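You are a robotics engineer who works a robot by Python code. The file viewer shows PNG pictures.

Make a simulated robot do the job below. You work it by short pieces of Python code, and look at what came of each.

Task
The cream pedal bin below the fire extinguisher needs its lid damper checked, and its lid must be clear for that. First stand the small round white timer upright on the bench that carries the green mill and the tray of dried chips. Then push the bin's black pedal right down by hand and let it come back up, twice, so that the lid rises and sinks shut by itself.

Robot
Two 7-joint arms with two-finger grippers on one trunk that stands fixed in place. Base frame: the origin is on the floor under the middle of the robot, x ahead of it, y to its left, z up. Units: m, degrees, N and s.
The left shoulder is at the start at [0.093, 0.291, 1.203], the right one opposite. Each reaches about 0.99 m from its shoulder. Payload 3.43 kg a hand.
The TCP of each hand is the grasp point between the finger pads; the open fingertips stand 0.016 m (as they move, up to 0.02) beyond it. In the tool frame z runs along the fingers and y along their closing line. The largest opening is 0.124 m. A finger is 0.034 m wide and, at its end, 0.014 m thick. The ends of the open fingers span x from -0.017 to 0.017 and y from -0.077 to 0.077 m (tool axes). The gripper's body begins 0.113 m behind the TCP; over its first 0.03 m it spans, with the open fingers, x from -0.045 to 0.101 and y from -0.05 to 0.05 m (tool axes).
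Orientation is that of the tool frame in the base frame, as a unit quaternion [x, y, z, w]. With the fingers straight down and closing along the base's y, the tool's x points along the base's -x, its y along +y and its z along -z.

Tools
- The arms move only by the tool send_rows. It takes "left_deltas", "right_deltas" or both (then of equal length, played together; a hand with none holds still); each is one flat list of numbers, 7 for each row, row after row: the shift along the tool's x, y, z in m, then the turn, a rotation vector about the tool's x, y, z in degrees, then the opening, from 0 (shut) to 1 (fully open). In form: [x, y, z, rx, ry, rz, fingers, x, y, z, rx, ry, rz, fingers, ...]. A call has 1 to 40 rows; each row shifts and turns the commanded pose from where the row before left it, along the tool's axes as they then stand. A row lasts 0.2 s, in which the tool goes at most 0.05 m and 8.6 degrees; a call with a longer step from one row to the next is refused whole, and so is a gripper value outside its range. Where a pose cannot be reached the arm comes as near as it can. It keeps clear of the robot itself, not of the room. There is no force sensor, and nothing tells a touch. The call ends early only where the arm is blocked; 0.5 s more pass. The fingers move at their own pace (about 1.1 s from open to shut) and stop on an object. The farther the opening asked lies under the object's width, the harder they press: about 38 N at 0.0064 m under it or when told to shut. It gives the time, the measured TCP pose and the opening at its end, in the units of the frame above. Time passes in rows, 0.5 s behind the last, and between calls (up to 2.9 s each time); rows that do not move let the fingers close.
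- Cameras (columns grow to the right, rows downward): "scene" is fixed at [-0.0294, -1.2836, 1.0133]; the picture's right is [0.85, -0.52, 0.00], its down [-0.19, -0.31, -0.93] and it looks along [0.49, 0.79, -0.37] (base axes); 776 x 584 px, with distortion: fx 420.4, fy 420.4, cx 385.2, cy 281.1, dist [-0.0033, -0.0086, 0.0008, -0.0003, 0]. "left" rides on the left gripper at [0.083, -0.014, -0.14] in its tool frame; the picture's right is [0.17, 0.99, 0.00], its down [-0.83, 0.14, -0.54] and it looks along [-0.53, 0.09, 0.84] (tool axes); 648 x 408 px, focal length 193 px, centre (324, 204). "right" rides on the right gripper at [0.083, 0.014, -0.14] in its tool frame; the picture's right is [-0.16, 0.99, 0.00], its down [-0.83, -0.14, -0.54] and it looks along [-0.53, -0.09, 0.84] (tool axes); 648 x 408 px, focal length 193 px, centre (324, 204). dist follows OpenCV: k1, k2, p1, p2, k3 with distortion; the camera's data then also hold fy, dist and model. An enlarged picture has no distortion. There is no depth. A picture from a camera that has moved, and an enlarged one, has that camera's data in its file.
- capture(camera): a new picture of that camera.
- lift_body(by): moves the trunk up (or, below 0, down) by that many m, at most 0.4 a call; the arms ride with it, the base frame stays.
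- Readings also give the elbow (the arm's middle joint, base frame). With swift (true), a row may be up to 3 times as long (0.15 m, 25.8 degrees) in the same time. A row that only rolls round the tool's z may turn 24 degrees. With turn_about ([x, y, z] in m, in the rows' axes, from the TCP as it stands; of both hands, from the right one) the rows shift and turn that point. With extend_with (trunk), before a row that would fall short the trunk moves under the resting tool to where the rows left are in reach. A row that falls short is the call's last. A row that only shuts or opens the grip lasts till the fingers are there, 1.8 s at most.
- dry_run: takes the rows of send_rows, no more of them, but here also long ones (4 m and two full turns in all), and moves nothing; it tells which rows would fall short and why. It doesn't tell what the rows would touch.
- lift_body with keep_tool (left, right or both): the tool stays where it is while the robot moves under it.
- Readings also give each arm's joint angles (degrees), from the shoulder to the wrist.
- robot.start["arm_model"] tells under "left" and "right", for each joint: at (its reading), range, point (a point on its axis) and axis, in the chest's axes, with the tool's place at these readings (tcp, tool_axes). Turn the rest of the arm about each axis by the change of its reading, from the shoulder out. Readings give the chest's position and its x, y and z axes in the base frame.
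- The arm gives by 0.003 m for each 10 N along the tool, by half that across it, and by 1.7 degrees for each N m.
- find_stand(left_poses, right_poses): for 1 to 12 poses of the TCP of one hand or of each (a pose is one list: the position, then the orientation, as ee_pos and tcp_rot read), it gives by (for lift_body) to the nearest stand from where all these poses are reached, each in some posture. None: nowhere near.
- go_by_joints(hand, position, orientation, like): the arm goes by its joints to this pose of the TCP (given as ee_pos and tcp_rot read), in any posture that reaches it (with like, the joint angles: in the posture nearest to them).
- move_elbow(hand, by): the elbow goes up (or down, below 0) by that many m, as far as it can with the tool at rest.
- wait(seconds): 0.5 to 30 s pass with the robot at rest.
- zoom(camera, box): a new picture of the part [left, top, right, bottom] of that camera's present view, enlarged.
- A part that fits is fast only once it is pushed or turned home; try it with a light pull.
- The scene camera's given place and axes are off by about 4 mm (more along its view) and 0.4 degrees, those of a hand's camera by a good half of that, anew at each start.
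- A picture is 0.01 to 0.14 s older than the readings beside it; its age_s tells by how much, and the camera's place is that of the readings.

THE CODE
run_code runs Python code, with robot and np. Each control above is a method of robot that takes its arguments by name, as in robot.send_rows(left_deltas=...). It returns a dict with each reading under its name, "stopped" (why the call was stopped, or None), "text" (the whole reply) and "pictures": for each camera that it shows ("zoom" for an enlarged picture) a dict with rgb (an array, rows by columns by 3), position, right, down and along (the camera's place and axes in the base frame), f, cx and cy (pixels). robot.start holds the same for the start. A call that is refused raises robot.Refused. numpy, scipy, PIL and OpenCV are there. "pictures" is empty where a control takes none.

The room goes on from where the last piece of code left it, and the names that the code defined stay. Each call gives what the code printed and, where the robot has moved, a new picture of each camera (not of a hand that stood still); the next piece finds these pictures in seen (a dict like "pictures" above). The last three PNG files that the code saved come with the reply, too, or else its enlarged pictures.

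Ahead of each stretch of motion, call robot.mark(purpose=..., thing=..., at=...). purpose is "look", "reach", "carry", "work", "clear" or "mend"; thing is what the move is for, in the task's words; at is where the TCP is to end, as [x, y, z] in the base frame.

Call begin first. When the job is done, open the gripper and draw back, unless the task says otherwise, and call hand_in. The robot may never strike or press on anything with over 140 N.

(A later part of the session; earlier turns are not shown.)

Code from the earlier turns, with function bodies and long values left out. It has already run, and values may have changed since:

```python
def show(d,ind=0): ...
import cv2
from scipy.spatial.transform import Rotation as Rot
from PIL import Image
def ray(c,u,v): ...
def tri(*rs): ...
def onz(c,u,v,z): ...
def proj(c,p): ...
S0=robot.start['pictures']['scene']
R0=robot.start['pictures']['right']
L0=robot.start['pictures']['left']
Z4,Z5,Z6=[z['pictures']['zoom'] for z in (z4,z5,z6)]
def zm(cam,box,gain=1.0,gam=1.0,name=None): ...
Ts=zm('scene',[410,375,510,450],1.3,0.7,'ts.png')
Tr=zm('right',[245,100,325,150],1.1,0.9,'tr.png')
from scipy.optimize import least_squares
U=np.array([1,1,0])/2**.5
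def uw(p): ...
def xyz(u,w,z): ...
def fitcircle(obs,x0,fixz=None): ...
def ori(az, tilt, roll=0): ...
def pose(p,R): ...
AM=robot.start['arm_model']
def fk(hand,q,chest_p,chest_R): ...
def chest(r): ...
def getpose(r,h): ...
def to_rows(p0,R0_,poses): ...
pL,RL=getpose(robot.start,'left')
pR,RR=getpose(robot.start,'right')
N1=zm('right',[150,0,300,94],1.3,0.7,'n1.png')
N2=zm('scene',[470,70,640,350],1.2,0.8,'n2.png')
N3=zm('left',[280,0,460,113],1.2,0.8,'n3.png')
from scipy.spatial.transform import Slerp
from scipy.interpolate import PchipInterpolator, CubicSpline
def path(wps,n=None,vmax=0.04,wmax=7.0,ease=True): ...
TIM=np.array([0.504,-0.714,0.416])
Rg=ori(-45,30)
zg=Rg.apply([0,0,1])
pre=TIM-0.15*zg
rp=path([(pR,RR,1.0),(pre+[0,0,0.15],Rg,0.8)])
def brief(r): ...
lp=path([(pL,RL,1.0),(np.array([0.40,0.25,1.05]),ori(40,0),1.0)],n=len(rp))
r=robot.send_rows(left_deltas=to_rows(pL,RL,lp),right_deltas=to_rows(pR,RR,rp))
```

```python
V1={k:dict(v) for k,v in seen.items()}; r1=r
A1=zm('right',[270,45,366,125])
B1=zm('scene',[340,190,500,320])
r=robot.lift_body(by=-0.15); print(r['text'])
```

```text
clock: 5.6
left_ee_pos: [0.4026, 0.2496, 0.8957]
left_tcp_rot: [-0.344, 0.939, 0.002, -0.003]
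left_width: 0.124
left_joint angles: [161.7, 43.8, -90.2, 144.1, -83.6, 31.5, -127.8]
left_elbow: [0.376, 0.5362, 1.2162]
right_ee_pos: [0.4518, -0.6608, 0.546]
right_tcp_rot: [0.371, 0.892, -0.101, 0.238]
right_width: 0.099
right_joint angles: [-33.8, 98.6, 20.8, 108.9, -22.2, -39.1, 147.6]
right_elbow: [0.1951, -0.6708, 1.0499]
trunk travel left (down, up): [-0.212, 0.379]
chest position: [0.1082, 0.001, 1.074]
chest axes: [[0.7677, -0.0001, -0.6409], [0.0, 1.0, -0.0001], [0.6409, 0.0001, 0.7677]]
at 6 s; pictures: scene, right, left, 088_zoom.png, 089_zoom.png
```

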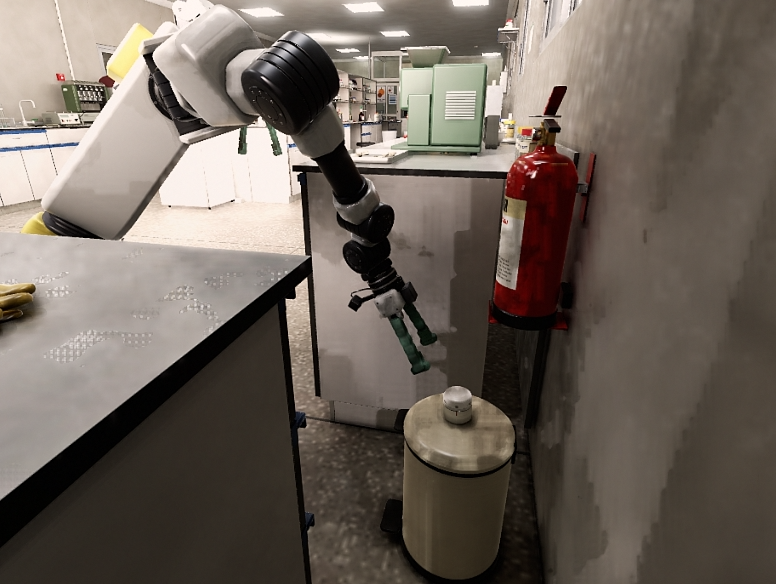

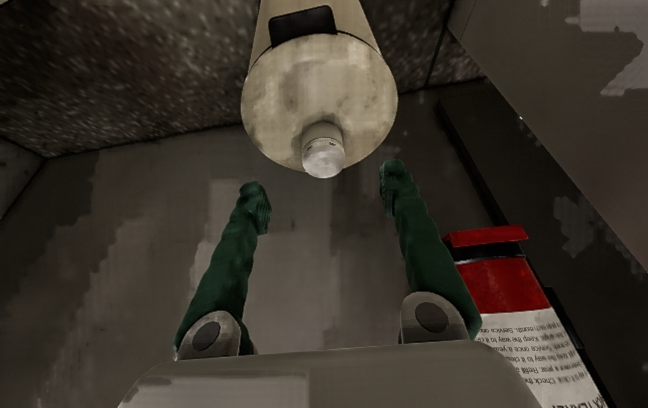

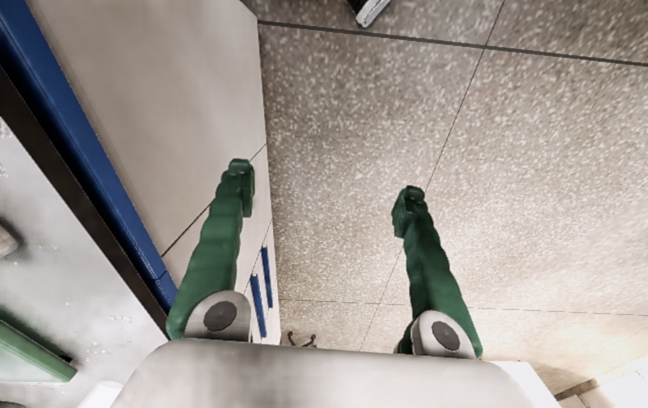

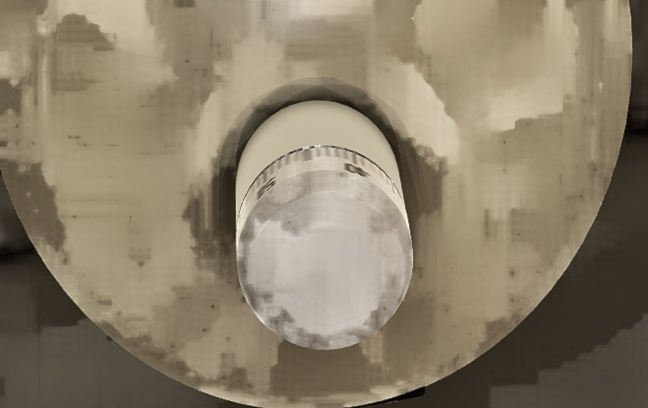

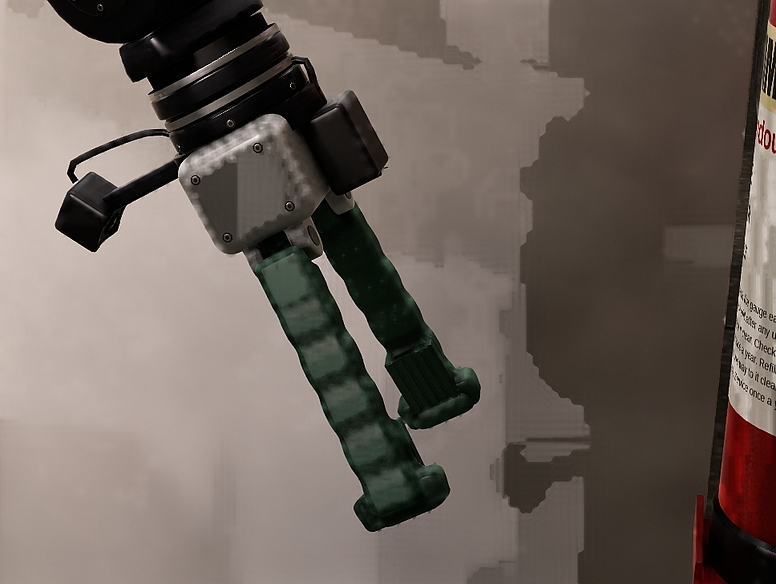

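```python
r2=r; V2={k:dict(v) for k,v in seen.items()}
A2=zm('right',[275,110,371,190],1.3,0.8,'a2.png')
B2=zm('scene',[380,310,500,430],1.3,0.7,'b2.png')
print({k:v for k,v in A2.items() if k!='rgb'})
```

```text
{'position': array([ 0.3612, -0.55  ,  0.6252]), 'right': array([0.8   , 0.5946, 0.08  ]), 'down': array([ 0.2212, -0.4161,  0.882 ]), 'along': array([ 0.5577, -0.6879, -0.4645]), 'f': 983.4, 'cx': 329.1, 'cy': 479.4, 'age_s': 0.039}
at 6 s; pictures: a2.png, b2.png
```

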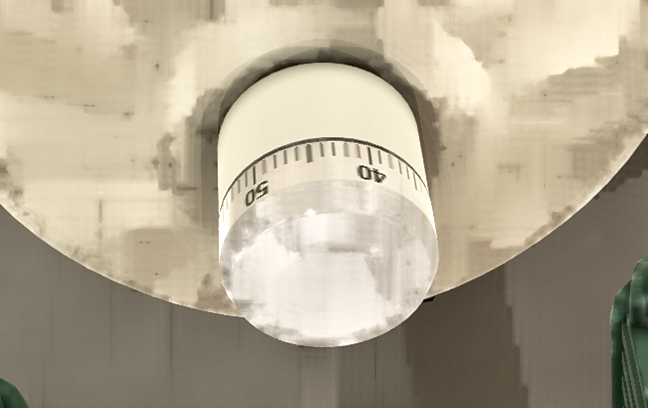

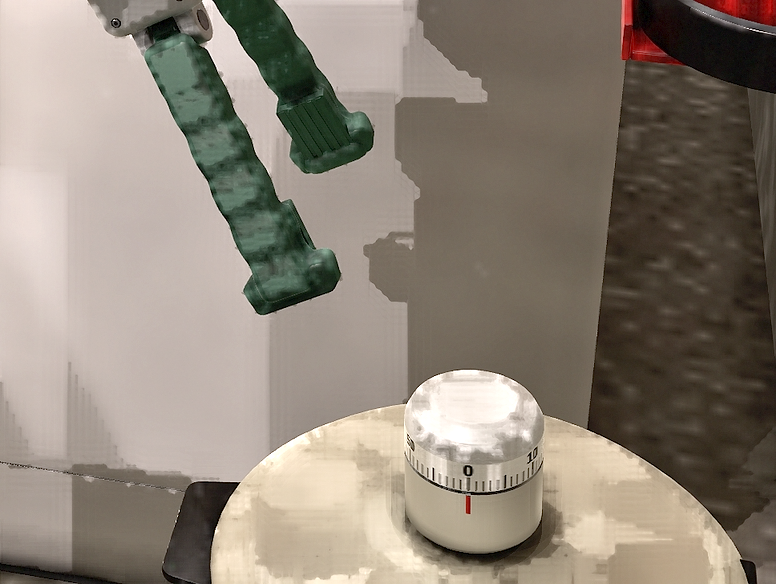

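```python
def circ_res(c,pts,cx,cy,z,rad):
    th=np.linspace(0,2*np.pi,1440)
    C=np.array([proj(c,[cx+rad*np.cos(t),cy+rad*np.sin(t),z]) for t in th])
    dist=np.linalg.norm(np.array([cx,cy,z])-c['position'])
    return [np.min(np.linalg.norm(C-np.array(p),axis=1))*dist/c['f'] for p in pts]
seamA2=[(221,204),(235,178),(254,162),(280,147),(308,139),(335,138),(368,143),(400,160),(418,176),(428,195)]
seamA1=[(245,199),(260,175),(285,154),(320,146),(352,151),(380,169),(398,195)]
seamS=[(261,236),(280,261),(310,276),(360,284),(410,281),(450,264),(478,236)]
print('hand only',fitcircle([(A2,seamA2),(A1,seamA1)],[.5,-.716,.42,.03]))
print('A2+scene',fitcircle([(A2,seamA2),(Ts,seamS)],[.5,-.716,.42,.03]))
print('all',fitcircle([(A2,seamA2),(A1,seamA1),(Ts,seamS)],[.5,-.716,.42,.03]))
print('top',tri(ray(A2,330,293),ray(A1,325,277),ray(Tr,297,262)),tri(ray(A2,330,293),ray(A1,325,277),ray(Ts,371,137)))
# width from silhouette
for c,a,b in((A2,(219,205),(432,205)),(A1,(237,225),(409,222))):
    o,d1=ray(c,*a);_,d2=ray(c,*b);D=np.linalg.norm(np.array([.504,-.714,.425])-o);print('dia',2*D*np.sin(np.arccos(d1@d2)/2))
pc,Rc=getpose(r2,'right')
im=Image.open('b2.png').copy()
from PIL import ImageDraw
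d=ImageDraw.Draw(im)
for sy in(-1,1):
  for x in(-.017,.017):
    for yy in(0.0495,0.0635):
        q=proj(B2,pc+Rc.apply([x,sy*yy,0.018])); d.ellipse([q[0]-2,q[1]-2,q[0]+2,q[1]+2],fill='red')
im.save('b2o.png')
```

```text
hand only (array([ 0.5031, -0.7162,  0.4249,  0.0301]), np.float64(0.0007085711604700243))
A2+scene (array([ 0.5019, -0.7154,  0.4279,  0.0312]), np.float64(0.0019358937026698608))
all (array([ 0.5024, -0.7154,  0.427 ,  0.0306]), np.float64(0.002255911316805897))
top (array([ 0.5028, -0.7181,  0.4502]), [0.0012, 0.0023, 0.0024]) (array([ 0.5023, -0.7153,  0.4531]), [0.0006, 0.0015, 0.0017])
dia 0.06132940931244731
dia 0.06132710433523352
at 6 s; pictures: b2o.png
```

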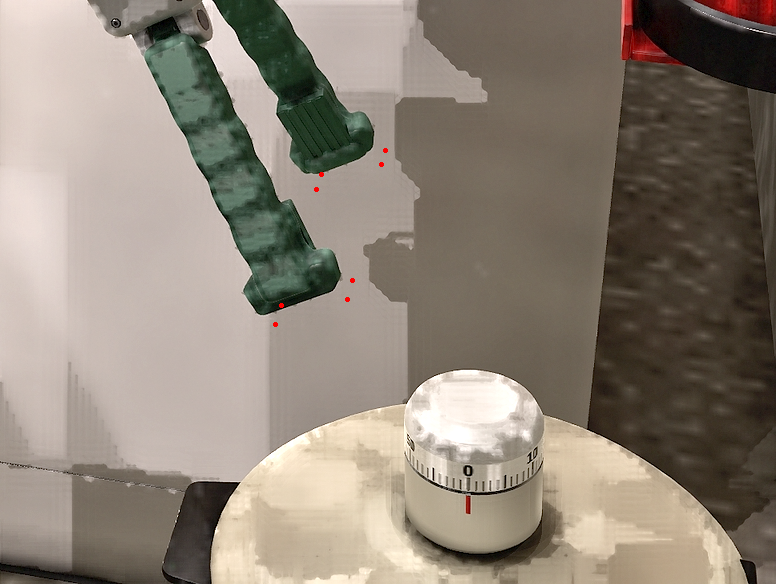

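```python
def zfor(c,u,v,cx,cy,rad):
    o,d=ray(c,u,v); a=d[0]**2+d[1]**2;b=2*(d[0]*(o[0]-cx)+d[1]*(o[1]-cy));cc=(o[0]-cx)**2+(o[1]-cy)**2-rad**2
    t=(-b-np.sqrt(b*b-4*a*cc))/(2*a); return o+d*t
for rad in(0.0306,0.029,0.027): print(rad,zfor(A2,322,63,.503,-.716,rad),zfor(A1,324,101,.503,-.716,rad))
TIM=np.array([0.503,-0.716,0.424])
ap=path([(pc,Rc,0.8),(TIM-0.06*zg,Rg,0.76),(TIM,Rg,0.72)],vmax=0.028)
PL=xyz(0.31,0.76,0.935)
def carry(azp,p0=TIM,R0_=Rg,g=0.0):
    return path([(p0,R0_,g),(xyz(-0.150,0.852,0.50),Rg,g),(xyz(-0.07,0.775,0.80),ori(-45+(azp+45)*0.45,30),g),(xyz(0.07,0.745,0.955),ori(-45+(azp+45)*0.75,30),g),(xyz(0.25,0.755,0.975),ori(azp,30),g),(PL,ori(azp,30),g)],vmax=0.042)
for azp in(-25,-10,0):
    c=carry(azp)
    print(azp,len(ap),len(c),robot.dry_run(right_deltas=to_rows(pc,Rc,ap+c+[(PL-[0,0,0.025],ori(azp,30),0)]))['text'])
```

```text
0.0306 [ 0.486  -0.6905  0.3968] [ 0.4877 -0.6895  0.3985]
0.029 [ 0.4871 -0.6918  0.3948] [ 0.4888 -0.6907  0.3952]
0.027 [ 0.4884 -0.6933  0.3924] [ 0.4902 -0.6922  0.391 ]
-25 8 23 right hand would fall short: row 21, 22, 23, 24, 25, 26, 27, 28, 29, 30, 31 (row 21: joint 5, 7 at its end (1 is at the shoulder); short by 0.007 m and 0.0 degrees; another posture of the arm reaches the last pose; with extend_with the robot looks for a place from which the rows are in reach)
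-10 8 23 every row is in reach
0 8 23 every row is in reach
at 6 s; pictures: scene
```

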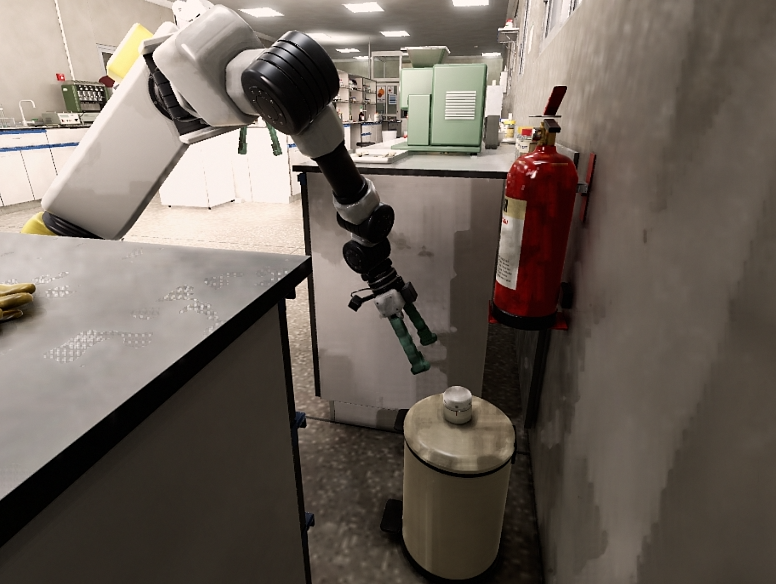

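```python
robot.mark(purpose='reach',thing='small round white timer',at=[float(x) for x in TIM])
r=robot.send_rows(right_deltas=to_rows(pc,Rc,ap)+[0,0,0,0,0,0,0.0]); print(r['text'])
G1=zm('scene',[400,340,520,430],1.3,0.7,'g1.png')
G2=zm('right',[230,120,420,260],1.5,0.7,'g2.png')
```

```text
clock: 8.7
left_ee_pos: [0.4028, 0.2495, 0.8953]
left_tcp_rot: [-0.343, 0.939, 0.002, -0.003]
left_width: 0.124
left_joint angles: [161.6, 43.8, -90.2, 144.1, -83.6, 31.5, -127.8]
left_elbow: [0.376, 0.5362, 1.2162]
right_ee_pos: [0.5035, -0.7156, 0.4239]
right_tcp_rot: [0.37, 0.892, -0.097, 0.24]
right_width: 0.0621
right_joint angles: [-65.4, 121.0, 27.0, 77.4, -3.8, -23.9, 160.4]
right_elbow: [0.3203, -0.613, 0.9781]
right joints allow a turn about the tool's z of: [10.0, -360.0]
trunk travel left (down, up): [-0.212, 0.379]
chest position: [0.1082, 0.0009, 1.0739]
chest axes: [[0.7676, 0.0, -0.6409], [0.0, 1.0, 0.0], [0.6409, 0.0, 0.7676]]
at 9 s; pictures: scene, right, g1.png, g2.png
```

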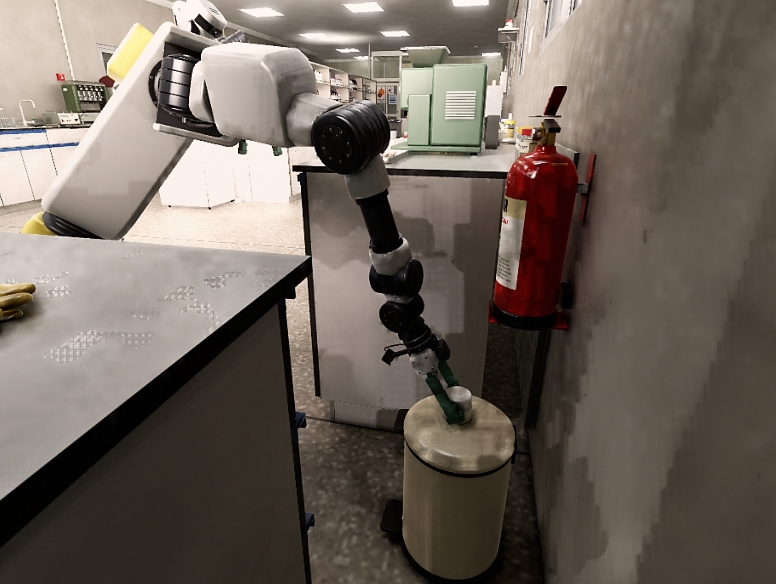

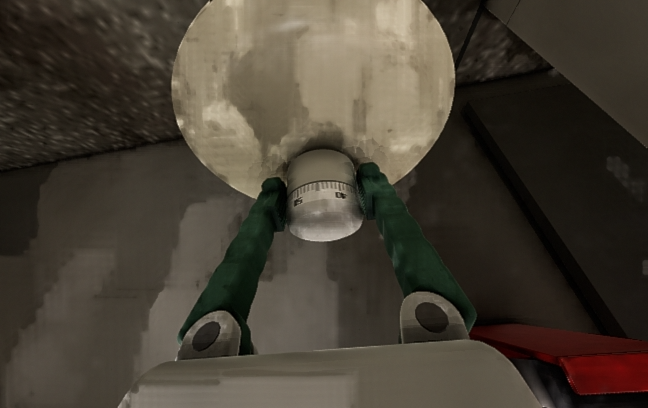

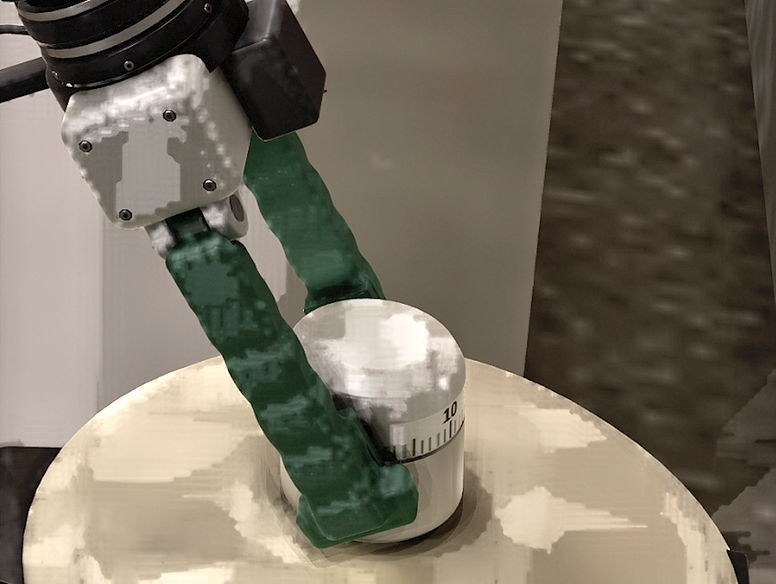

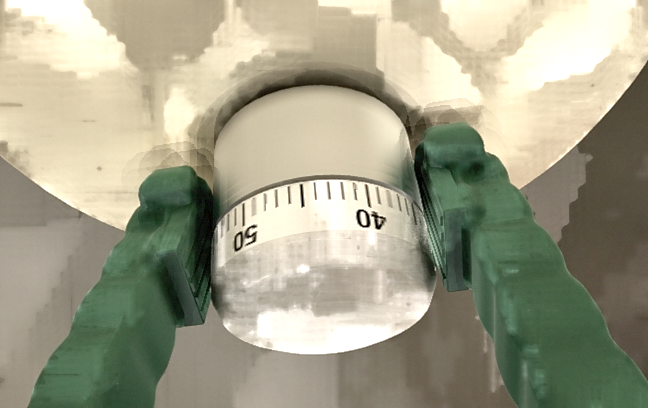

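```python
r3=r; V3={k:dict(v) for k,v in seen.items()}
seamG2=[(219,218),(243,198),(270,184),(300,177),(330,176),(367,180),(395,190),(411,201)]
seamG1=[(392,461),(410,458),(430,450),(450,437),(463,423)]
def fit_fixed_r(c,pts,rad=0.0305):
    def res(x): return np.array([np.linalg.norm(onz(c,u,v,x[2])[:2]-x[:2])-rad for u,v in pts])
    rr=least_squares(res,[.503,-.716,.425]);return rr.x,np.abs(rr.fun).max()
print(fit_fixed_r(G2,seamG2),fit_fixed_r(A2,seamA2))
print('top before/after in scene',onz(Ts,371,137,.452),onz(G1,381,342,.452))
# overlay of former timer outline
def overlay(c,src,dst,circles,pts=()):
    im=Image.open(src).convert('RGB') if isinstance(src,str) else Image.fromarray(src)
    d=ImageDraw.Draw(im)
    for (cx,cy,z,rad) in circles:
        for t in np.linspace(0,2*np.pi,60):
            q=proj(c,[cx+rad*np.cos(t),cy+rad*np.sin(t),z]); d.ellipse([q[0]-1,q[1]-1,q[0]+1,q[1]+1],fill='red')
    for p in pts:
        q=proj(c,p); d.ellipse([q[0]-2,q[1]-2,q[0]+2,q[1]+2],fill='blue')
    im.save(dst)
overlay(G2,'g2.png','g2o.png',[(.503,-.716,.425,.0305),(.503,-.716,.397,.0305),(.503,-.716,.44,.0305)])
overlay(G1,'g1.png','g1o.png',[(.5055,-.7117,.4257,.0315),(.5055,-.7117,.398,.0315)])
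Lp=V1['left']
Image.fromarray(cv2.resize(Lp['rgb'][:330,:330],None,fx=3,fy=3,interpolation=cv2.INTER_CUBIC)).save('lp.png')
```

```text
(array([ 0.5064, -0.7223,  0.4201]), np.float64(0.000458855648037073)) (array([ 0.5034, -0.717 ,  0.4245]), np.float64(0.0005802861378912984))
top before/after in scene [ 0.5055 -0.7139  0.452 ] [ 0.5069 -0.7159  0.452 ]
at 9 s; pictures: g2o.png, g1o.png, lp.png
```

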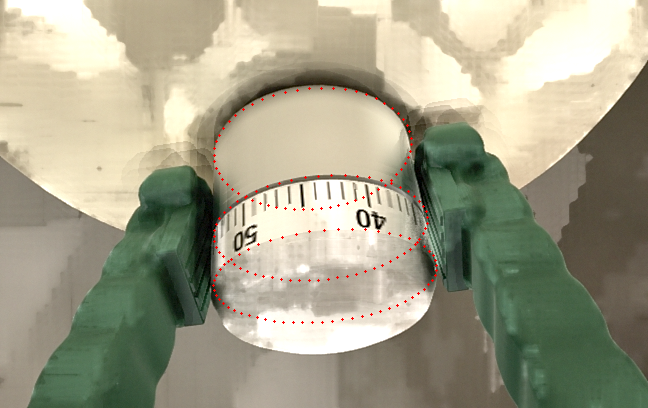

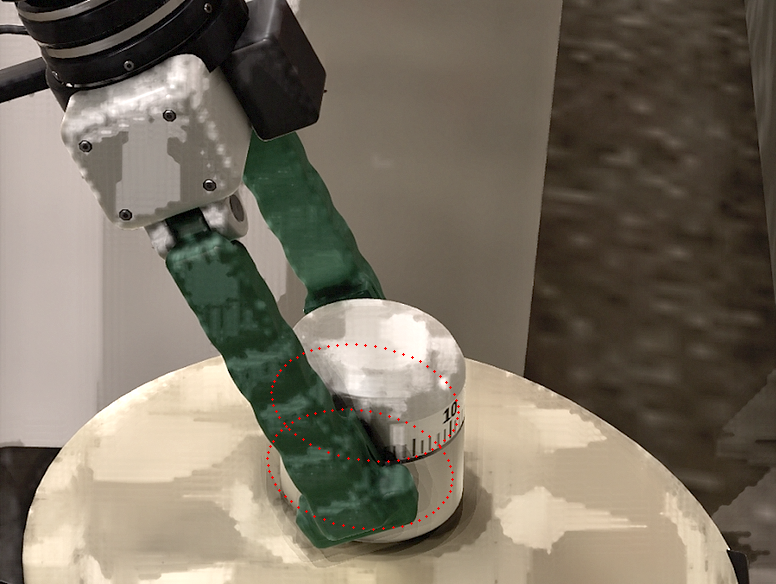

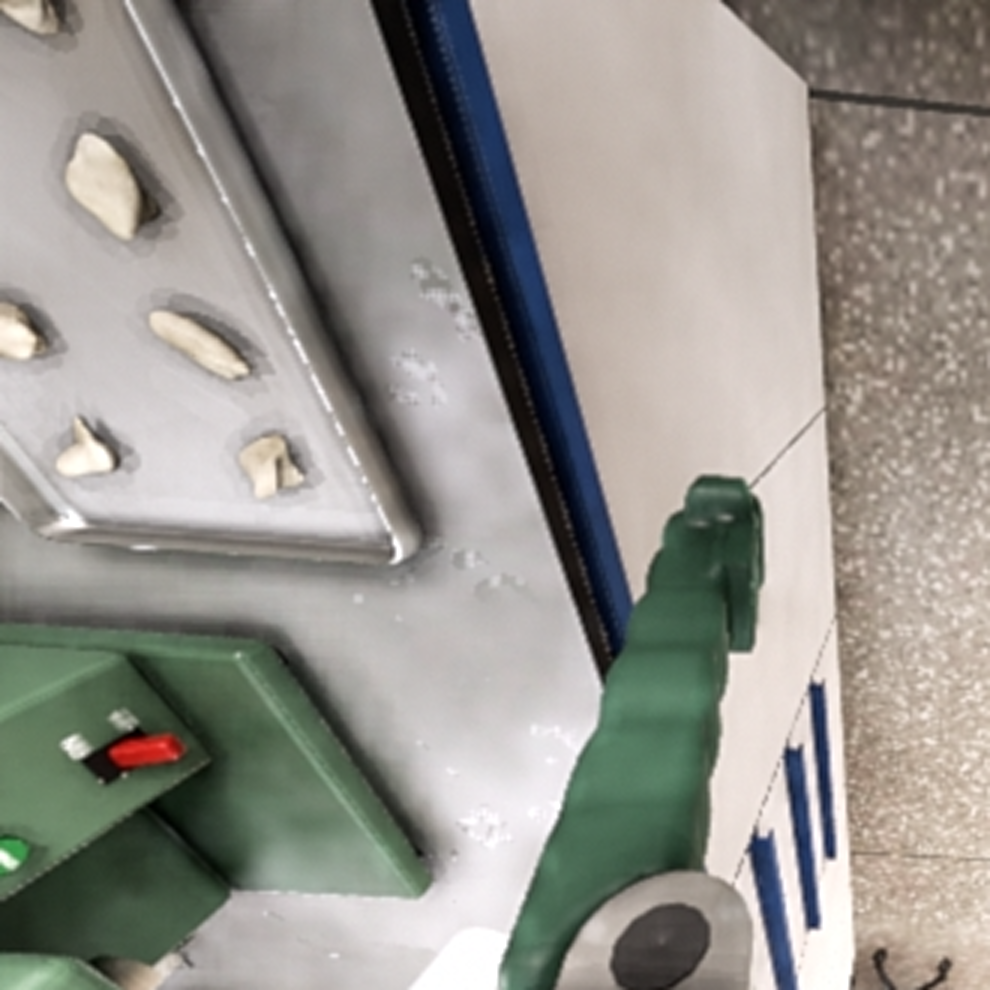

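```python
def edge_pts(c,seg,n=12,sign=1,half=6):
    g=cv2.cvtColor(c['rgb'],cv2.COLOR_RGB2GRAY).astype(float)
    from scipy.ndimage import map_coordinates
    a,b=np.array(seg[0],float),np.array(seg[1],float);t=(b-a)/np.linalg.norm(b-a);nn=np.array([t[1],-t[0]])
    out=[]
    for s in np.linspace(0,1,n):
        p=a+(b-a)*s; k=np.linspace(-half,half,121)
        prof=np.mean([map_coordinates(g,[p[1]+k*nn[1]+j*t[1],p[0]+k*nn[0]+j*t[0]],order=1) for j in(-1,0,1)],axis=0)
        dp=np.convolve(np.gradient(prof),np.ones(11)/11,'same')*sign
        out.append(p+nn*k[np.argmax(dp)])
    return out
e1=edge_pts(V1['left'],[(127,8),(198,218)],sign=-1,half=4); e2=edge_pts(V2['left'],[(8,127),(160,329)],sign=-1)
print(np.round(e1,1)[::3],np.round(e2,1)[::3])
for z in(0.87,0.875,0.88,0.885,0.89):
    print(z,[round(uw(onz(V1['left'],*p,z))[1],4) for p in e1[::3]],[round(uw(onz(V2['left'],*p,z))[1],4) for p in e2[::3]],[round(uw(onz(Z5,*p,z))[1],4) for p in[(403,40),(514,206)]])
pc,Rc=getpose(r3,'right')
for azp in(0,10,20,30):
    c=carry(azp,pc,Rc)
    print(azp,len(c),robot.dry_run(right_deltas=to_rows(pc,Rc,c+[(PL-[0,0,0.025],ori(azp,30),0)]))['text'])
```

```text
[[125.8   8.4]
 [145.3  65.6]
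 [164.6 122.9]
 [184.  180.2]] [[  8.5 126.6]
 [ 49.7 181.9]
 [ 91.1 237.1]
 [132.4 292.3]]
0.87 [np.float64(0.3554), np.float64(0.3552), np.float64(0.3553), np.float64(0.3553)] [np.float64(0.3659), np.float64(0.3661), np.float64(0.3662), np.float64(0.3665)] [np.float64(0.3503), np.float64(0.3488)]
0.875 [np.float64(0.3516), np.float64(0.3514), np.float64(0.3515), np.float64(0.3515)] [np.float64(0.3584), np.float64(0.3586), np.float64(0.3586), np.float64(0.3589)] [np.float64(0.3499), np.float64(0.3483)]
0.88 [np.float64(0.3478), np.float64(0.3476), np.float64(0.3477), np.float64(0.3477)] [np.float64(0.3508), np.float64(0.351), np.float64(0.3511), np.float64(0.3514)] [np.float64(0.3494), np.float64(0.3479)]
0.885 [np.float64(0.344), np.float64(0.3438), np.float64(0.3439), np.float64(0.3439)] [np.float64(0.3433), np.float64(0.3435), np.float64(0.3436), np.float64(0.3438)] [np.float64(0.3489), np.float64(0.3474)]
0.89 [np.float64(0.3401), np.float64(0.34), np.float64(0.3401), np.float64(0.3401)] [np.float64(0.3358), np.float64(0.336), np.float64(0.336), np.float64(0.3363)] [np.float64(0.3484), np.float64(0.3469)]
0 23 every row is in reach
10 23 every row is in reach
20 23 every row is in reach
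30 23 every row is in reach
at 9 s; pictures: scene
```

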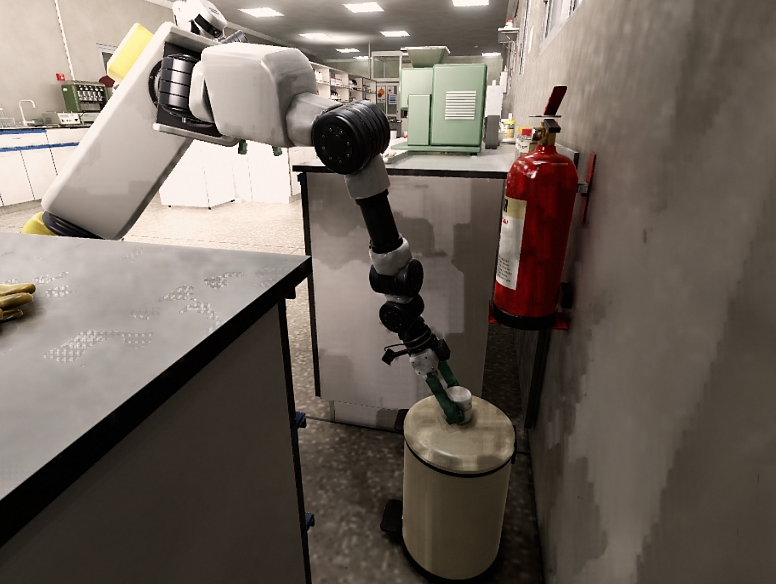

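```python
azp=10
robot.mark(purpose='carry',thing='small round white timer to the bench with the green mill',at=[float(PL[0]),float(PL[1]),0.915])
c=carry(azp,pc,Rc)
r=robot.send_rows(right_deltas=to_rows(pc,Rc,c)); print(r['text'])
H1=zm('scene',[400,110,520,200],1.0,1.0,'h1.png')
H2=zm('right',[230,120,420,260],1.0,1.0,'h2.png')
```

```text
clock: 14.6
left_ee_pos: [0.4021, 0.2494, 0.8945]
left_tcp_rot: [-0.344, 0.939, 0.003, -0.005]
left_width: 0.124
left_joint angles: [161.4, 43.8, -90.1, 143.8, -83.8, 31.6, -128.1]
left_elbow: [0.3794, 0.5335, 1.2192]
right_ee_pos: [0.7557, -0.3162, 0.9341]
right_tcp_rot: [-0.084, 0.962, 0.02, 0.258]
right_width: 0.0621
right_joint angles: [-8.2, 142.0, 50.1, 97.7, -52.8, 7.9, 139.6]
right_elbow: [0.3711, -0.5092, 1.2592]
right joints allow a turn about the tool's z of: [40.0, -310.0]
trunk travel left (down, up): [-0.212, 0.379]
chest position: [0.1084, 0.0008, 1.0737]
chest axes: [[0.7674, 0.0002, -0.6411], [-0.0001, 1.0, 0.0002], [0.6411, -0.0001, 0.7674]]
at 15 s; pictures: scene, right, h1.png, h2.png
```

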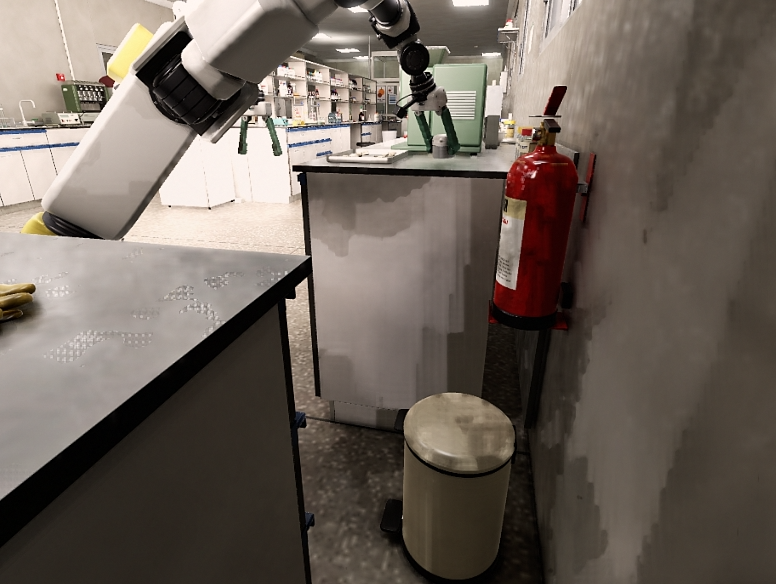

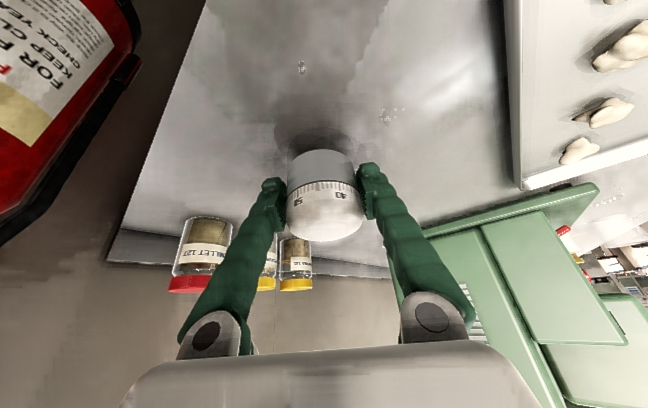

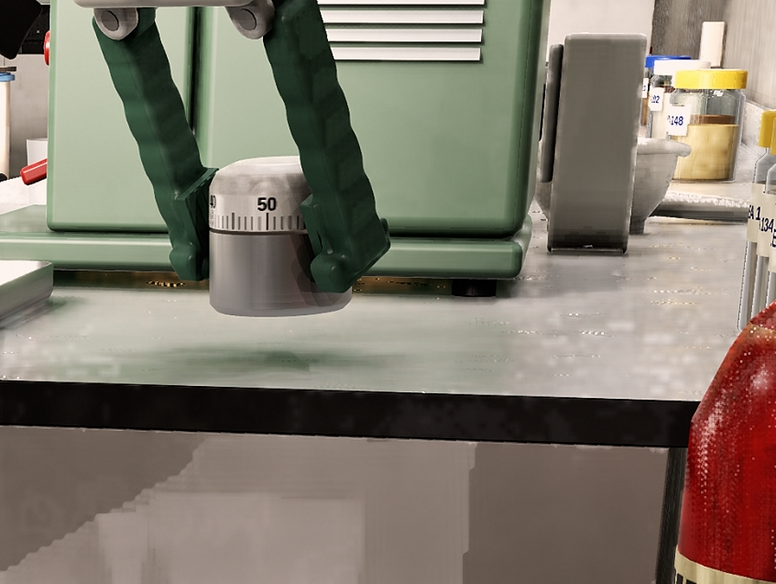

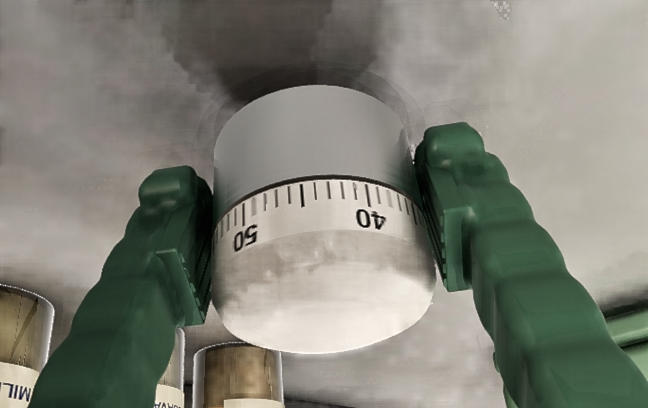

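```python
r4=r; pc,Rc=getpose(r4,'right'); print(uw(pc))
def onu(c,u_,v_,uu):
    o,d=ray(c,u_,v_); return o+d*(uu-o@U)/(d@U)
print('edge from hand cam',[uw(onz(seen['right'],u_,v_,0.884)) for u_,v_ in[(205,2),(160,120),(121,227)]])
for ue in(0.200,0.205): print('bench',ue,uw(onu(H1,280,388.5,ue)),uw(onu(H1,600,398,ue)))
print('timer bottom',uw(onu(H1,280,316.5,0.311-0.028)),'seam',uw(onu(H1,270,233,0.311-0.031)),'top',uw(onu(H1,280,157,0.311+0.015)))
print('tcp in pic',proj(H1,pc))
```

```text
[0.3108 0.7579 0.9341]
edge from hand cam [array([0.1967, 0.7227, 0.884 ]), array([0.1963, 0.8111, 0.884 ]), array([0.1971, 1.0704, 0.884 ])]
bench 0.2 [0.2    0.7715 0.8837] [0.2    0.8971 0.8835]
bench 0.205 [0.205  0.771  0.8831] [0.205  0.8972 0.8829]
timer bottom [0.283  0.7615 0.9042] seam [0.28   0.7559 0.9385] top [0.326  0.7537 0.9673]
tcp in pic [282.1131 239.0337]
at 15 s; pictures: none, as the robot has not moved
```

```python
cp,cR=chest(r4); qn=np.array(r4['right_joint angles'])
p_,R_,pts=fk('right',qn,cp,cR); print('fk check',p_-pc,(Rot.from_matrix(R_).inv()*Rc).magnitude()*57.3)
lo,hi=np.array(AM['right']['range']).T
def ik(p,R,q0,cp,cR,wreg=0.002,qref=None,hand='right',margin=2):
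    qref=q0 if qref is None else qref
    def res(q):
        a,B,_=fk(hand,q,cp,cR)
        return np.r_[(a-p)*100,(Rot.from_matrix(B)*R.inv()).as_rotvec()*20,wreg*(q-qref)]
    s=least_squares(res,np.clip(q0,lo+margin+.01,hi-margin-.01),bounds=(lo+margin,hi-margin))
    return s.x,np.linalg.norm(s.fun[:3])/100,np.degrees(np.linalg.norm(s.fun[3:6])/20)
def chest_at(dz):  # dz from the present stand, extrapolated
    k=-dz/0.145; ang=39.87+k*7.1
    return np.array([0.108+0.033*k,0,1.074+dz]),Rot.from_euler('y',ang,degrees=True).as_matrix()
PED=np.array([0.398,-0.608,0.035])
rng=np.random.default_rng(0)
for dz in(-0.15,-0.2):
  c2,R2=chest_at(dz)
  for t in(15,25):
    sols=[]
    for i in range(14):
        q0=rng.uniform(lo,hi); q,e,ea=ik(PED,ori(-45,t),q0,c2,R2,qref=(lo+hi)/2)
        if e<0.002 and not any(np.abs(q-s).max()<10 for s in sols):
            sols.append(q); print(dz,t,np.round(q),'elbow uw',uw(fk('right',q,c2,R2)[2][3]))
PD=pc-[0,0,0.0215]; Rp=ori(azp,30); zp=Rp.apply([0,0,1])
for az,t in((-45,20),(-30,20),(-10,20)):
  for zend in(0.45,0.30,0.24):
    way=[(PD,Rp,0),(PD-0.08*zp+[0,0,0.01],Rp,0.7),(xyz(0.03,0.68,0.97),ori(-15,28),0.3),(xyz(-0.13,0.62,0.6),ori(az,t),0),(xyz(-0.15,0.64,zend),ori(az,t),0)]
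    print(az,t,zend,robot.dry_run(right_deltas=to_rows(pc,Rc,way))['text'])
```

```text
fk check [ 0.0004 -0.0002  0.0001] 0.07276112249248565
-0.15 15 [ 46.  18.  21.  37. -12. -28.  33.] elbow uw [-0.1718  0.4246  0.5468]
-0.15 25 [ 42.  15.  18.  40.  -4. -18.  32.] elbow uw [-0.1757  0.3919  0.5394]
-0.2 15 [ 38.  17.  23.  59. -17. -39.  40.] elbow uw [-0.2086  0.3817  0.4966]
-0.2 25 [ 34.  15.  18.  62.  -6. -29.  38.] elbow uw [-0.2161  0.352   0.4957]
-45 20 0.45 right hand would fall short: row 4, 5 (row 4: joint 4, 7 at its end (1 is at the shoulder); short by 0.329 m and 25.0 degrees; another posture of the arm reaches the last pose; with extend_with the robot looks for a place from which the rows are in reach)
-45 20 0.3 right hand would fall short: row 4, 5 (row 4: joint 4, 7 at its end (1 is at the shoulder); short by 0.329 m and 25.0 degrees; another posture of the arm reaches the last pose; with extend_with the robot looks for a place from which the rows are in reach)
-45 20 0.24 right hand would fall short: row 4, 5 (row 4: joint 4, 7 at its end (1 is at the shoulder); short by 0.329 m and 25.0 degrees; another posture of the arm reaches the last pose; with extend_with the robot looks for a place from which the rows are in reach)
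-30 20 0.45 right hand would fall short: row 4, 5 (row 4: joint 2, 4 at its end (1 is at the shoulder); short by 0.318 m and 13.0 degrees; another posture of the arm reaches the last pose; with extend_with the robot looks for a place from which the rows are in reach)
-30 20 0.3 right hand would fall short: row 4, 5 (row 4: joint 2, 4 at its end (1 is at the shoulder); short by 0.318 m and 13.0 degrees; another posture of the arm reaches the last pose; with extend_with the robot looks for a place from which the rows are in reach)
-30 20 0.24 right hand would fall short: row 4, 5 (row 4: joint 2, 4 at its end (1 is at the shoulder); short by 0.318 m and 13.0 degrees; another posture of the arm reaches the last pose; with extend_with the robot looks for a place from which the rows are in reach)
-10 20 0.45 right hand would fall short: row 4 (row 4: joint 4 at its end (1 is at the shoulder); short by 0.326 m and 7.0 degrees; another posture of the arm reaches the last pose; with extend_with the robot looks for a place from which the rows are in reach)
-10 20 0.3 right hand would fall short: row 4 (row 4: joint 4 at its end (1 is at the shoulder); short by 0.326 m and 7.0 degrees; another posture of the arm reaches the last pose; with extend_with the robot looks for a place from which the rows are in reach)
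-10 20 0.24 right hand would fall short: row 4 (row 4: joint 4 at its end (1 is at the shoulder); short by 0.326 m and 7.0 degrees; another posture of the arm reaches the last pose; with extend_with the robot looks for a place from which the rows are in reach)
at 15 s; pictures: scene
```

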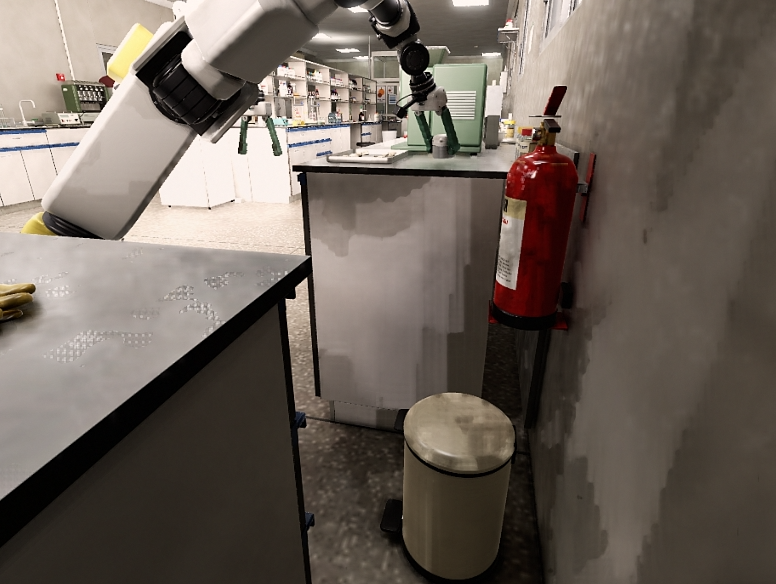

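```python
for az,t in((-45,20),(-30,20),(-10,20),(-45,30)):
  for zend in(0.45,0.30,0.22):
    way=[(PD,Rp,0),(PD-0.08*zp+[0,0,0.01],Rp,0.7),(xyz(0.07,0.745,0.96),ori(-4,30),0.3),(xyz(-0.07,0.775,0.75),ori(-20,30),0),(xyz(-0.13,0.72,0.52),ori(az,t),0),(xyz(-0.15,0.65,zend),ori(az,t),0)]
    print(az,t,zend,robot.dry_run(right_deltas=to_rows(pc,Rc,way))['text'])
# all postures along the elbow circle for some poses
def family(p,R,cp,cR,n=30):
    sols=[]
    for i in range(n):
        q0=rng.uniform(lo,hi); q,e,ea=ik(p,R,q0,cp,cR,wreg=0.0005)
        if e<0.002 and ea<1 and not any(np.abs(q-s).max()<12 for s in sols): sols.append(q)
    return sorted(sols,key=lambda q:q[1])
for p,R in((xyz(0.07,0.745,0.96),ori(-4,30)),(xyz(-0.07,0.775,0.75),ori(-20,30)),(xyz(-0.13,0.72,0.52),ori(-45,20))):
    print(uw(p))
    for q in family(p,R,cp,cR): print('  ',np.round(q),uw(fk('right',q,cp,cR)[2][3]))
```

```text
-45 20 0.45 every row is in reach
-45 20 0.3 every row is in reach
-45 20 0.22 every row is in reach
-30 20 0.45 every row is in reach
-30 20 0.3 every row is in reach
-30 20 0.22 every row is in reach
-10 20 0.45 every row is in reach
-10 20 0.3 every row is in reach
-10 20 0.22 every row is in reach
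-45 30 0.45 every row is in reach
-45 30 0.3 every row is in reach
-45 30 0.22 every row is in reach
[0.07  0.745 0.96 ]
   [ 10. 109.  55. 124. -81.   3. 143.] [-0.3065  0.608   1.1792]
   [ 22. 112.  39. 124. -74.   5. 144.] [-0.3108  0.5922  1.2094]
   [ 31. 118.  24. 125. -64.   6. 145.] [-0.3098  0.5701  1.2484]
   [ 37. 134.   3. 126. -42.  10. 149.] [-0.2801  0.517   1.3298]
   [ 37. 145.  -6. 126. -27.  11. 151.] [-0.2427  0.484   1.372 ]
[-0.07   0.775  0.75 ]
   [140.   2. 103. 125.  82. -28. 162.] [0.1204 0.5906 1.1209]
   [152.   6. 114. 126.  66. -25. 160.] [0.0861 0.5933 1.1918]
   [  7.  76.  40. 125. -79. -28. 131.] [-0.399   0.5459  0.9848]
   [-15.  80.  55. 126. -72. -26. 132.] [-0.4046  0.5482  1.0224]
   [104.  98. -73. 126. -60. -24. 134.] [-0.4025  0.5526  1.0797]
   [ 29. 123. -29. 128. -22. -20. 141.] [-0.3087  0.5723  1.2462]
[-0.13  0.72  0.52]
   [  79.  -12.   78.  107.   82.  -61. -122.] [0.0898 0.4348 0.7679]
   [ 38.  -5.  50. 113.  -8. -87.   3.] [-0.1067  0.2891  0.6749]
   [ 45.  -3.  65. 109. -67. -89.  46.] [-0.0899  0.3305  0.6776]
   [ 48.  -2.  68. 107. -82. -90.  58.] [-0.0845  0.3494  0.6804]
   [ 38.   3.  32. 109.  65. -89. -51.] [-0.1337  0.3262  0.6766]
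   [ 39.   6.  28. 107.  82. -90. -64.] [-0.1419  0.3463  0.6793]
   [ 132.   17.  145.  112.   29.  -35. -162.] [0.0474 0.6416 1.0502]
   [ 15.  62.   5. 110. -60. -47. 133.] [-0.3916  0.4993  0.8839]
   [ 121.   82. -132.  112.  -33.  -36.  153.] [-0.3346  0.6104  1.0286]
   [ 52.  83. -55. 112. -40. -38. 148.] [-0.3623  0.5841  0.9953]
   [ 86.  84. -93. 112. -37. -37. 150.] [-0.3505  0.5966  1.0112]
   [-31. 114.   5. 113. -17. -33. 164.] [-0.2522  0.654   1.0817]
at 15 s; pictures: scene
```

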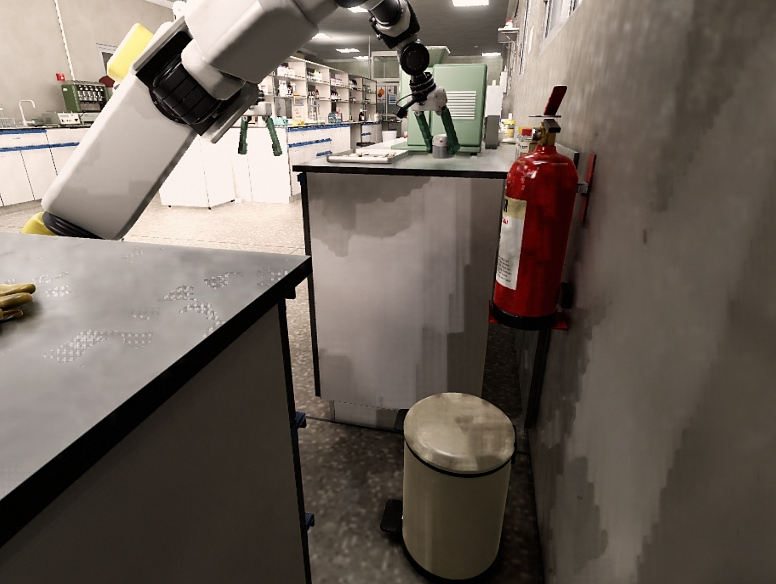

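```python
o1,d1=ray(S0,296,450); o2,d2=ray(N1,342,81)
A=np.array([d1[:2],-d2[:2]]).T; t=np.linalg.solve(A,(o2-o1)[:2]); print('near cabinet corner',uw(o2+d2*t[1]))
K=zm('left',[230,0,520,120],1.0,1.0,'k.png')
Lc=robot.capture(camera='left')['pictures']['left']
for p in([0.2,0.11,0.45],[0.25,0.11,0.45],[0.3,0.11,0.42],[0.35,0.11,0.4],[0.3,-0.11,0.42],[0.35,-0.11,0.42]): print(p,proj(Lc,p),proj(K,p))
Image.fromarray(Lc['rgb']).save('lc.png')
```

```text
near cabinet corner [-0.5725  0.6923  0.1026]
[0.2, 0.11, 0.45] [351.9328  -3.8698] [272.4141  -8.6726]
[0.25, 0.11, 0.45] [333.6876  16.7204] [231.6465  37.3351]
[0.3, 0.11, 0.42] [317.0985  38.2403] [194.579   85.4198]
[0.35, 0.11, 0.4] [302.9324  55.7801] [162.9257 124.6116]
[0.3, -0.11, 0.42] [243.3787 -72.8142] [  29.8565 -162.7247]
[0.35, -0.11, 0.42] [228.3204 -47.6493] [  -3.7904 -106.4953]
at 15 s; pictures: k.png, lc.png
```

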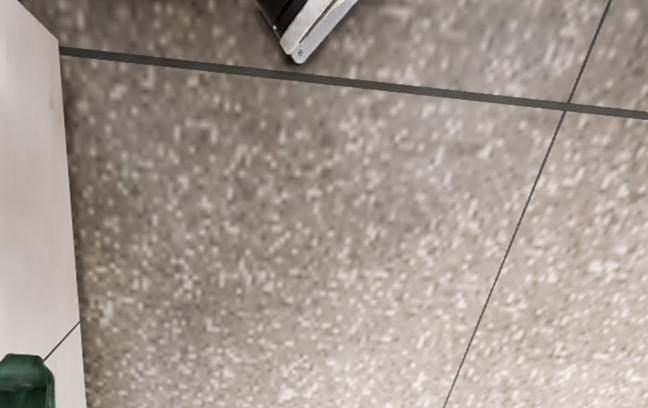

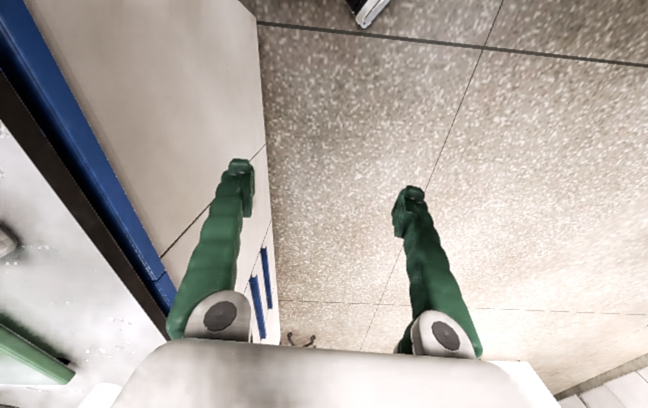

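```python
PD=np.array([pc[0],pc[1],0.9122])
rows=to_rows(pc,Rc,[(pc+(PD-pc)*s,Rp,0.0) for s in(0.35,0.7,0.9,1.0)])
r=robot.send_rows(right_deltas=rows); print(r['text'])
H3=zm('scene',[400,110,520,200],1.0,1.0,'h3.png')
H4=zm('right',[230,120,420,260],1.0,1.0,'h4.png')
```

```text
clock: 15.9
left_ee_pos: [0.402, 0.2496, 0.8944]
left_tcp_rot: [-0.344, 0.939, 0.003, -0.005]
left_width: 0.124
left_joint angles: [161.4, 43.8, -90.1, 143.8, -83.8, 31.6, -128.1]
left_elbow: [0.3794, 0.5335, 1.2192]
right_ee_pos: [0.7546, -0.3172, 0.9136]
right_tcp_rot: [-0.083, 0.962, 0.027, 0.258]
right_width: 0.0621
right_joint angles: [-10.0, 141.2, 49.6, 98.4, -51.0, 6.4, 139.7]
right_elbow: [0.3774, -0.5121, 1.251]
right joints allow a turn about the tool's z of: [40.0, -310.0]
trunk travel left (down, up): [-0.212, 0.379]
chest position: [0.1082, 0.0011, 1.0737]
chest axes: [[0.7675, -0.0001, -0.641], [0.0, 1.0, -0.0001], [0.641, 0.0001, 0.7675]]
at 16 s; pictures: scene, right, h3.png, h4.png
```

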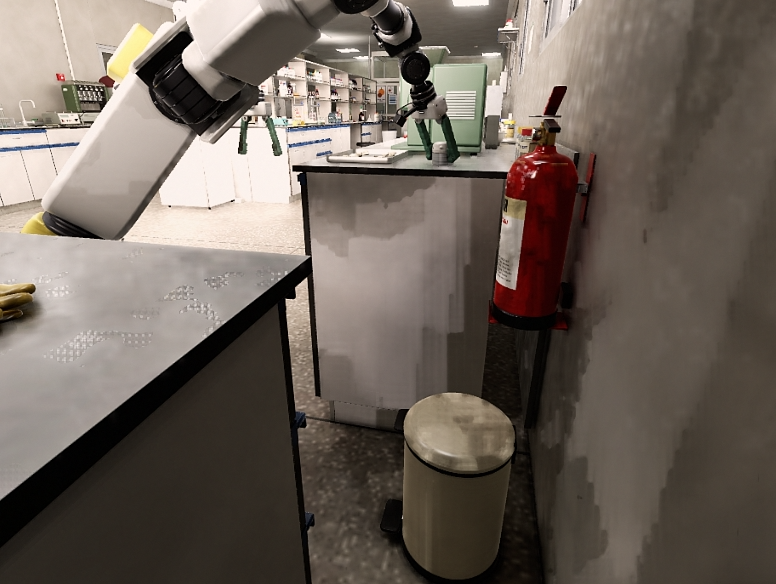

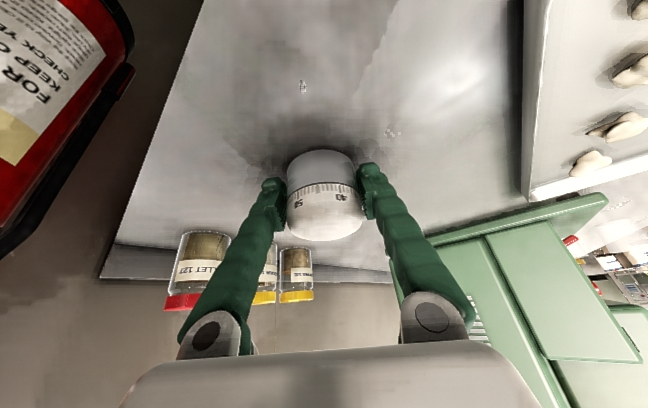

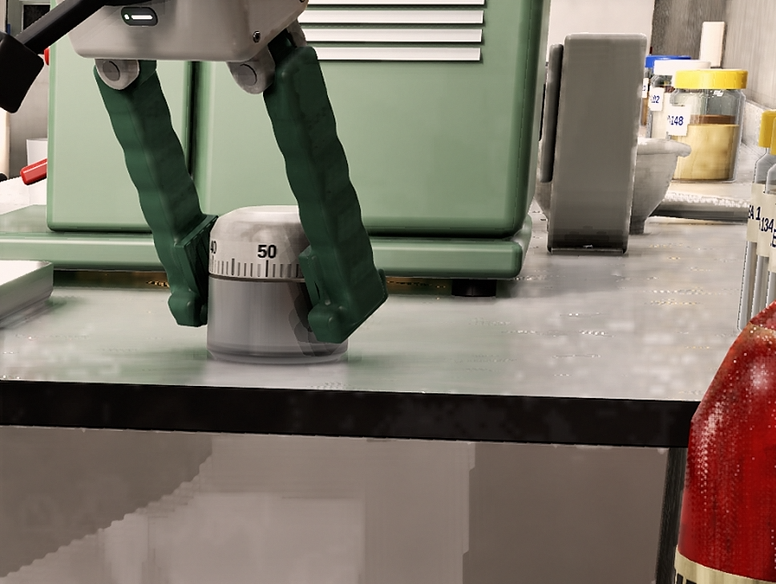

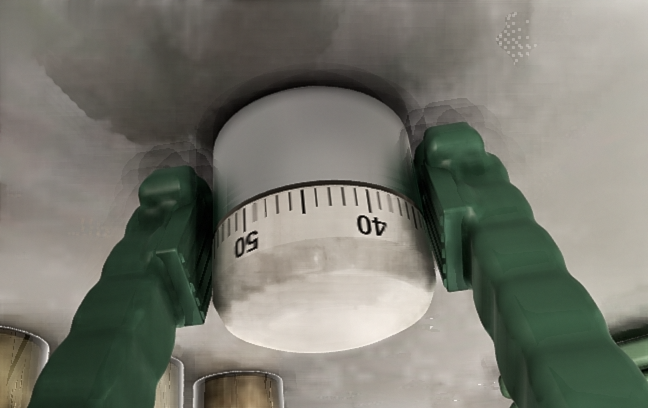

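```python
r5=r; pc,Rc=getpose(r5,'right')
RB=pc-0.09*zp+np.array([-0.012,-0.012,0.0])
back=path([(pc,Rc,0.76),(pc-0.05*zp,Rp,0.76),(RB,Rp,0.76)],vmax=0.035)
PRE=xyz(-0.148,0.66,0.30); Rq=ori(-45,21)
def travel(p0,R0_):
    return path([(p0,R0_,0.76),(xyz(0.10,0.745,0.975),ori(0,30),0.4),(xyz(-0.06,0.765,0.76),ori(-20,29),0),(xyz(-0.13,0.71,0.53),ori(-38,24),0),(xyz(-0.146,0.665,0.38),ori(-44,21),0),(PRE,Rq,0)],vmax=0.042)
tv=travel(RB,Rp)
dr=robot.dry_run(right_deltas=to_rows(pc,Rc,back+tv)); print(len(back),len(tv),dr['text'])
robot.mark(purpose='clear',thing='small round white timer',at=[float(x) for x in RB])
r=robot.send_rows(right_deltas=[0,0,0,0,0,0,0.76]+to_rows(pc,Rc,back)); print(r['text'])
H5=zm('scene',[400,110,520,200],1.0,1.0,'h5.png')
H6=zm('right',[230,60,420,200],1.0,1.0,'h6.png')
```

```text
5 24 every row is in reach
clock: 18.2
left_ee_pos: [0.402, 0.2494, 0.8944]
left_tcp_rot: [-0.344, 0.939, 0.003, -0.005]
left_width: 0.124
left_joint angles: [161.4, 43.8, -90.1, 143.8, -83.8, 31.6, -128.1]
left_elbow: [0.3794, 0.5335, 1.2192]
right_ee_pos: [0.6986, -0.337, 0.989]
right_tcp_rot: [-0.085, 0.962, 0.021, 0.258]
right_width: 0.0945
right_joint angles: [2.2, 136.2, 50.3, 106.2, -58.8, 11.6, 140.9]
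right_elbow: [0.3182, -0.5378, 1.2794]
right joints allow a turn about the tool's z of: [30.0, -320.0]
trunk travel left (down, up): [-0.212, 0.379]
chest position: [0.1083, 0.0009, 1.0737]
chest axes: [[0.7675, 0.0, -0.6411], [0.0, 1.0, 0.0], [0.6411, 0.0, 0.7675]]
at 18 s; pictures: scene, right, h5.png, h6.png
```

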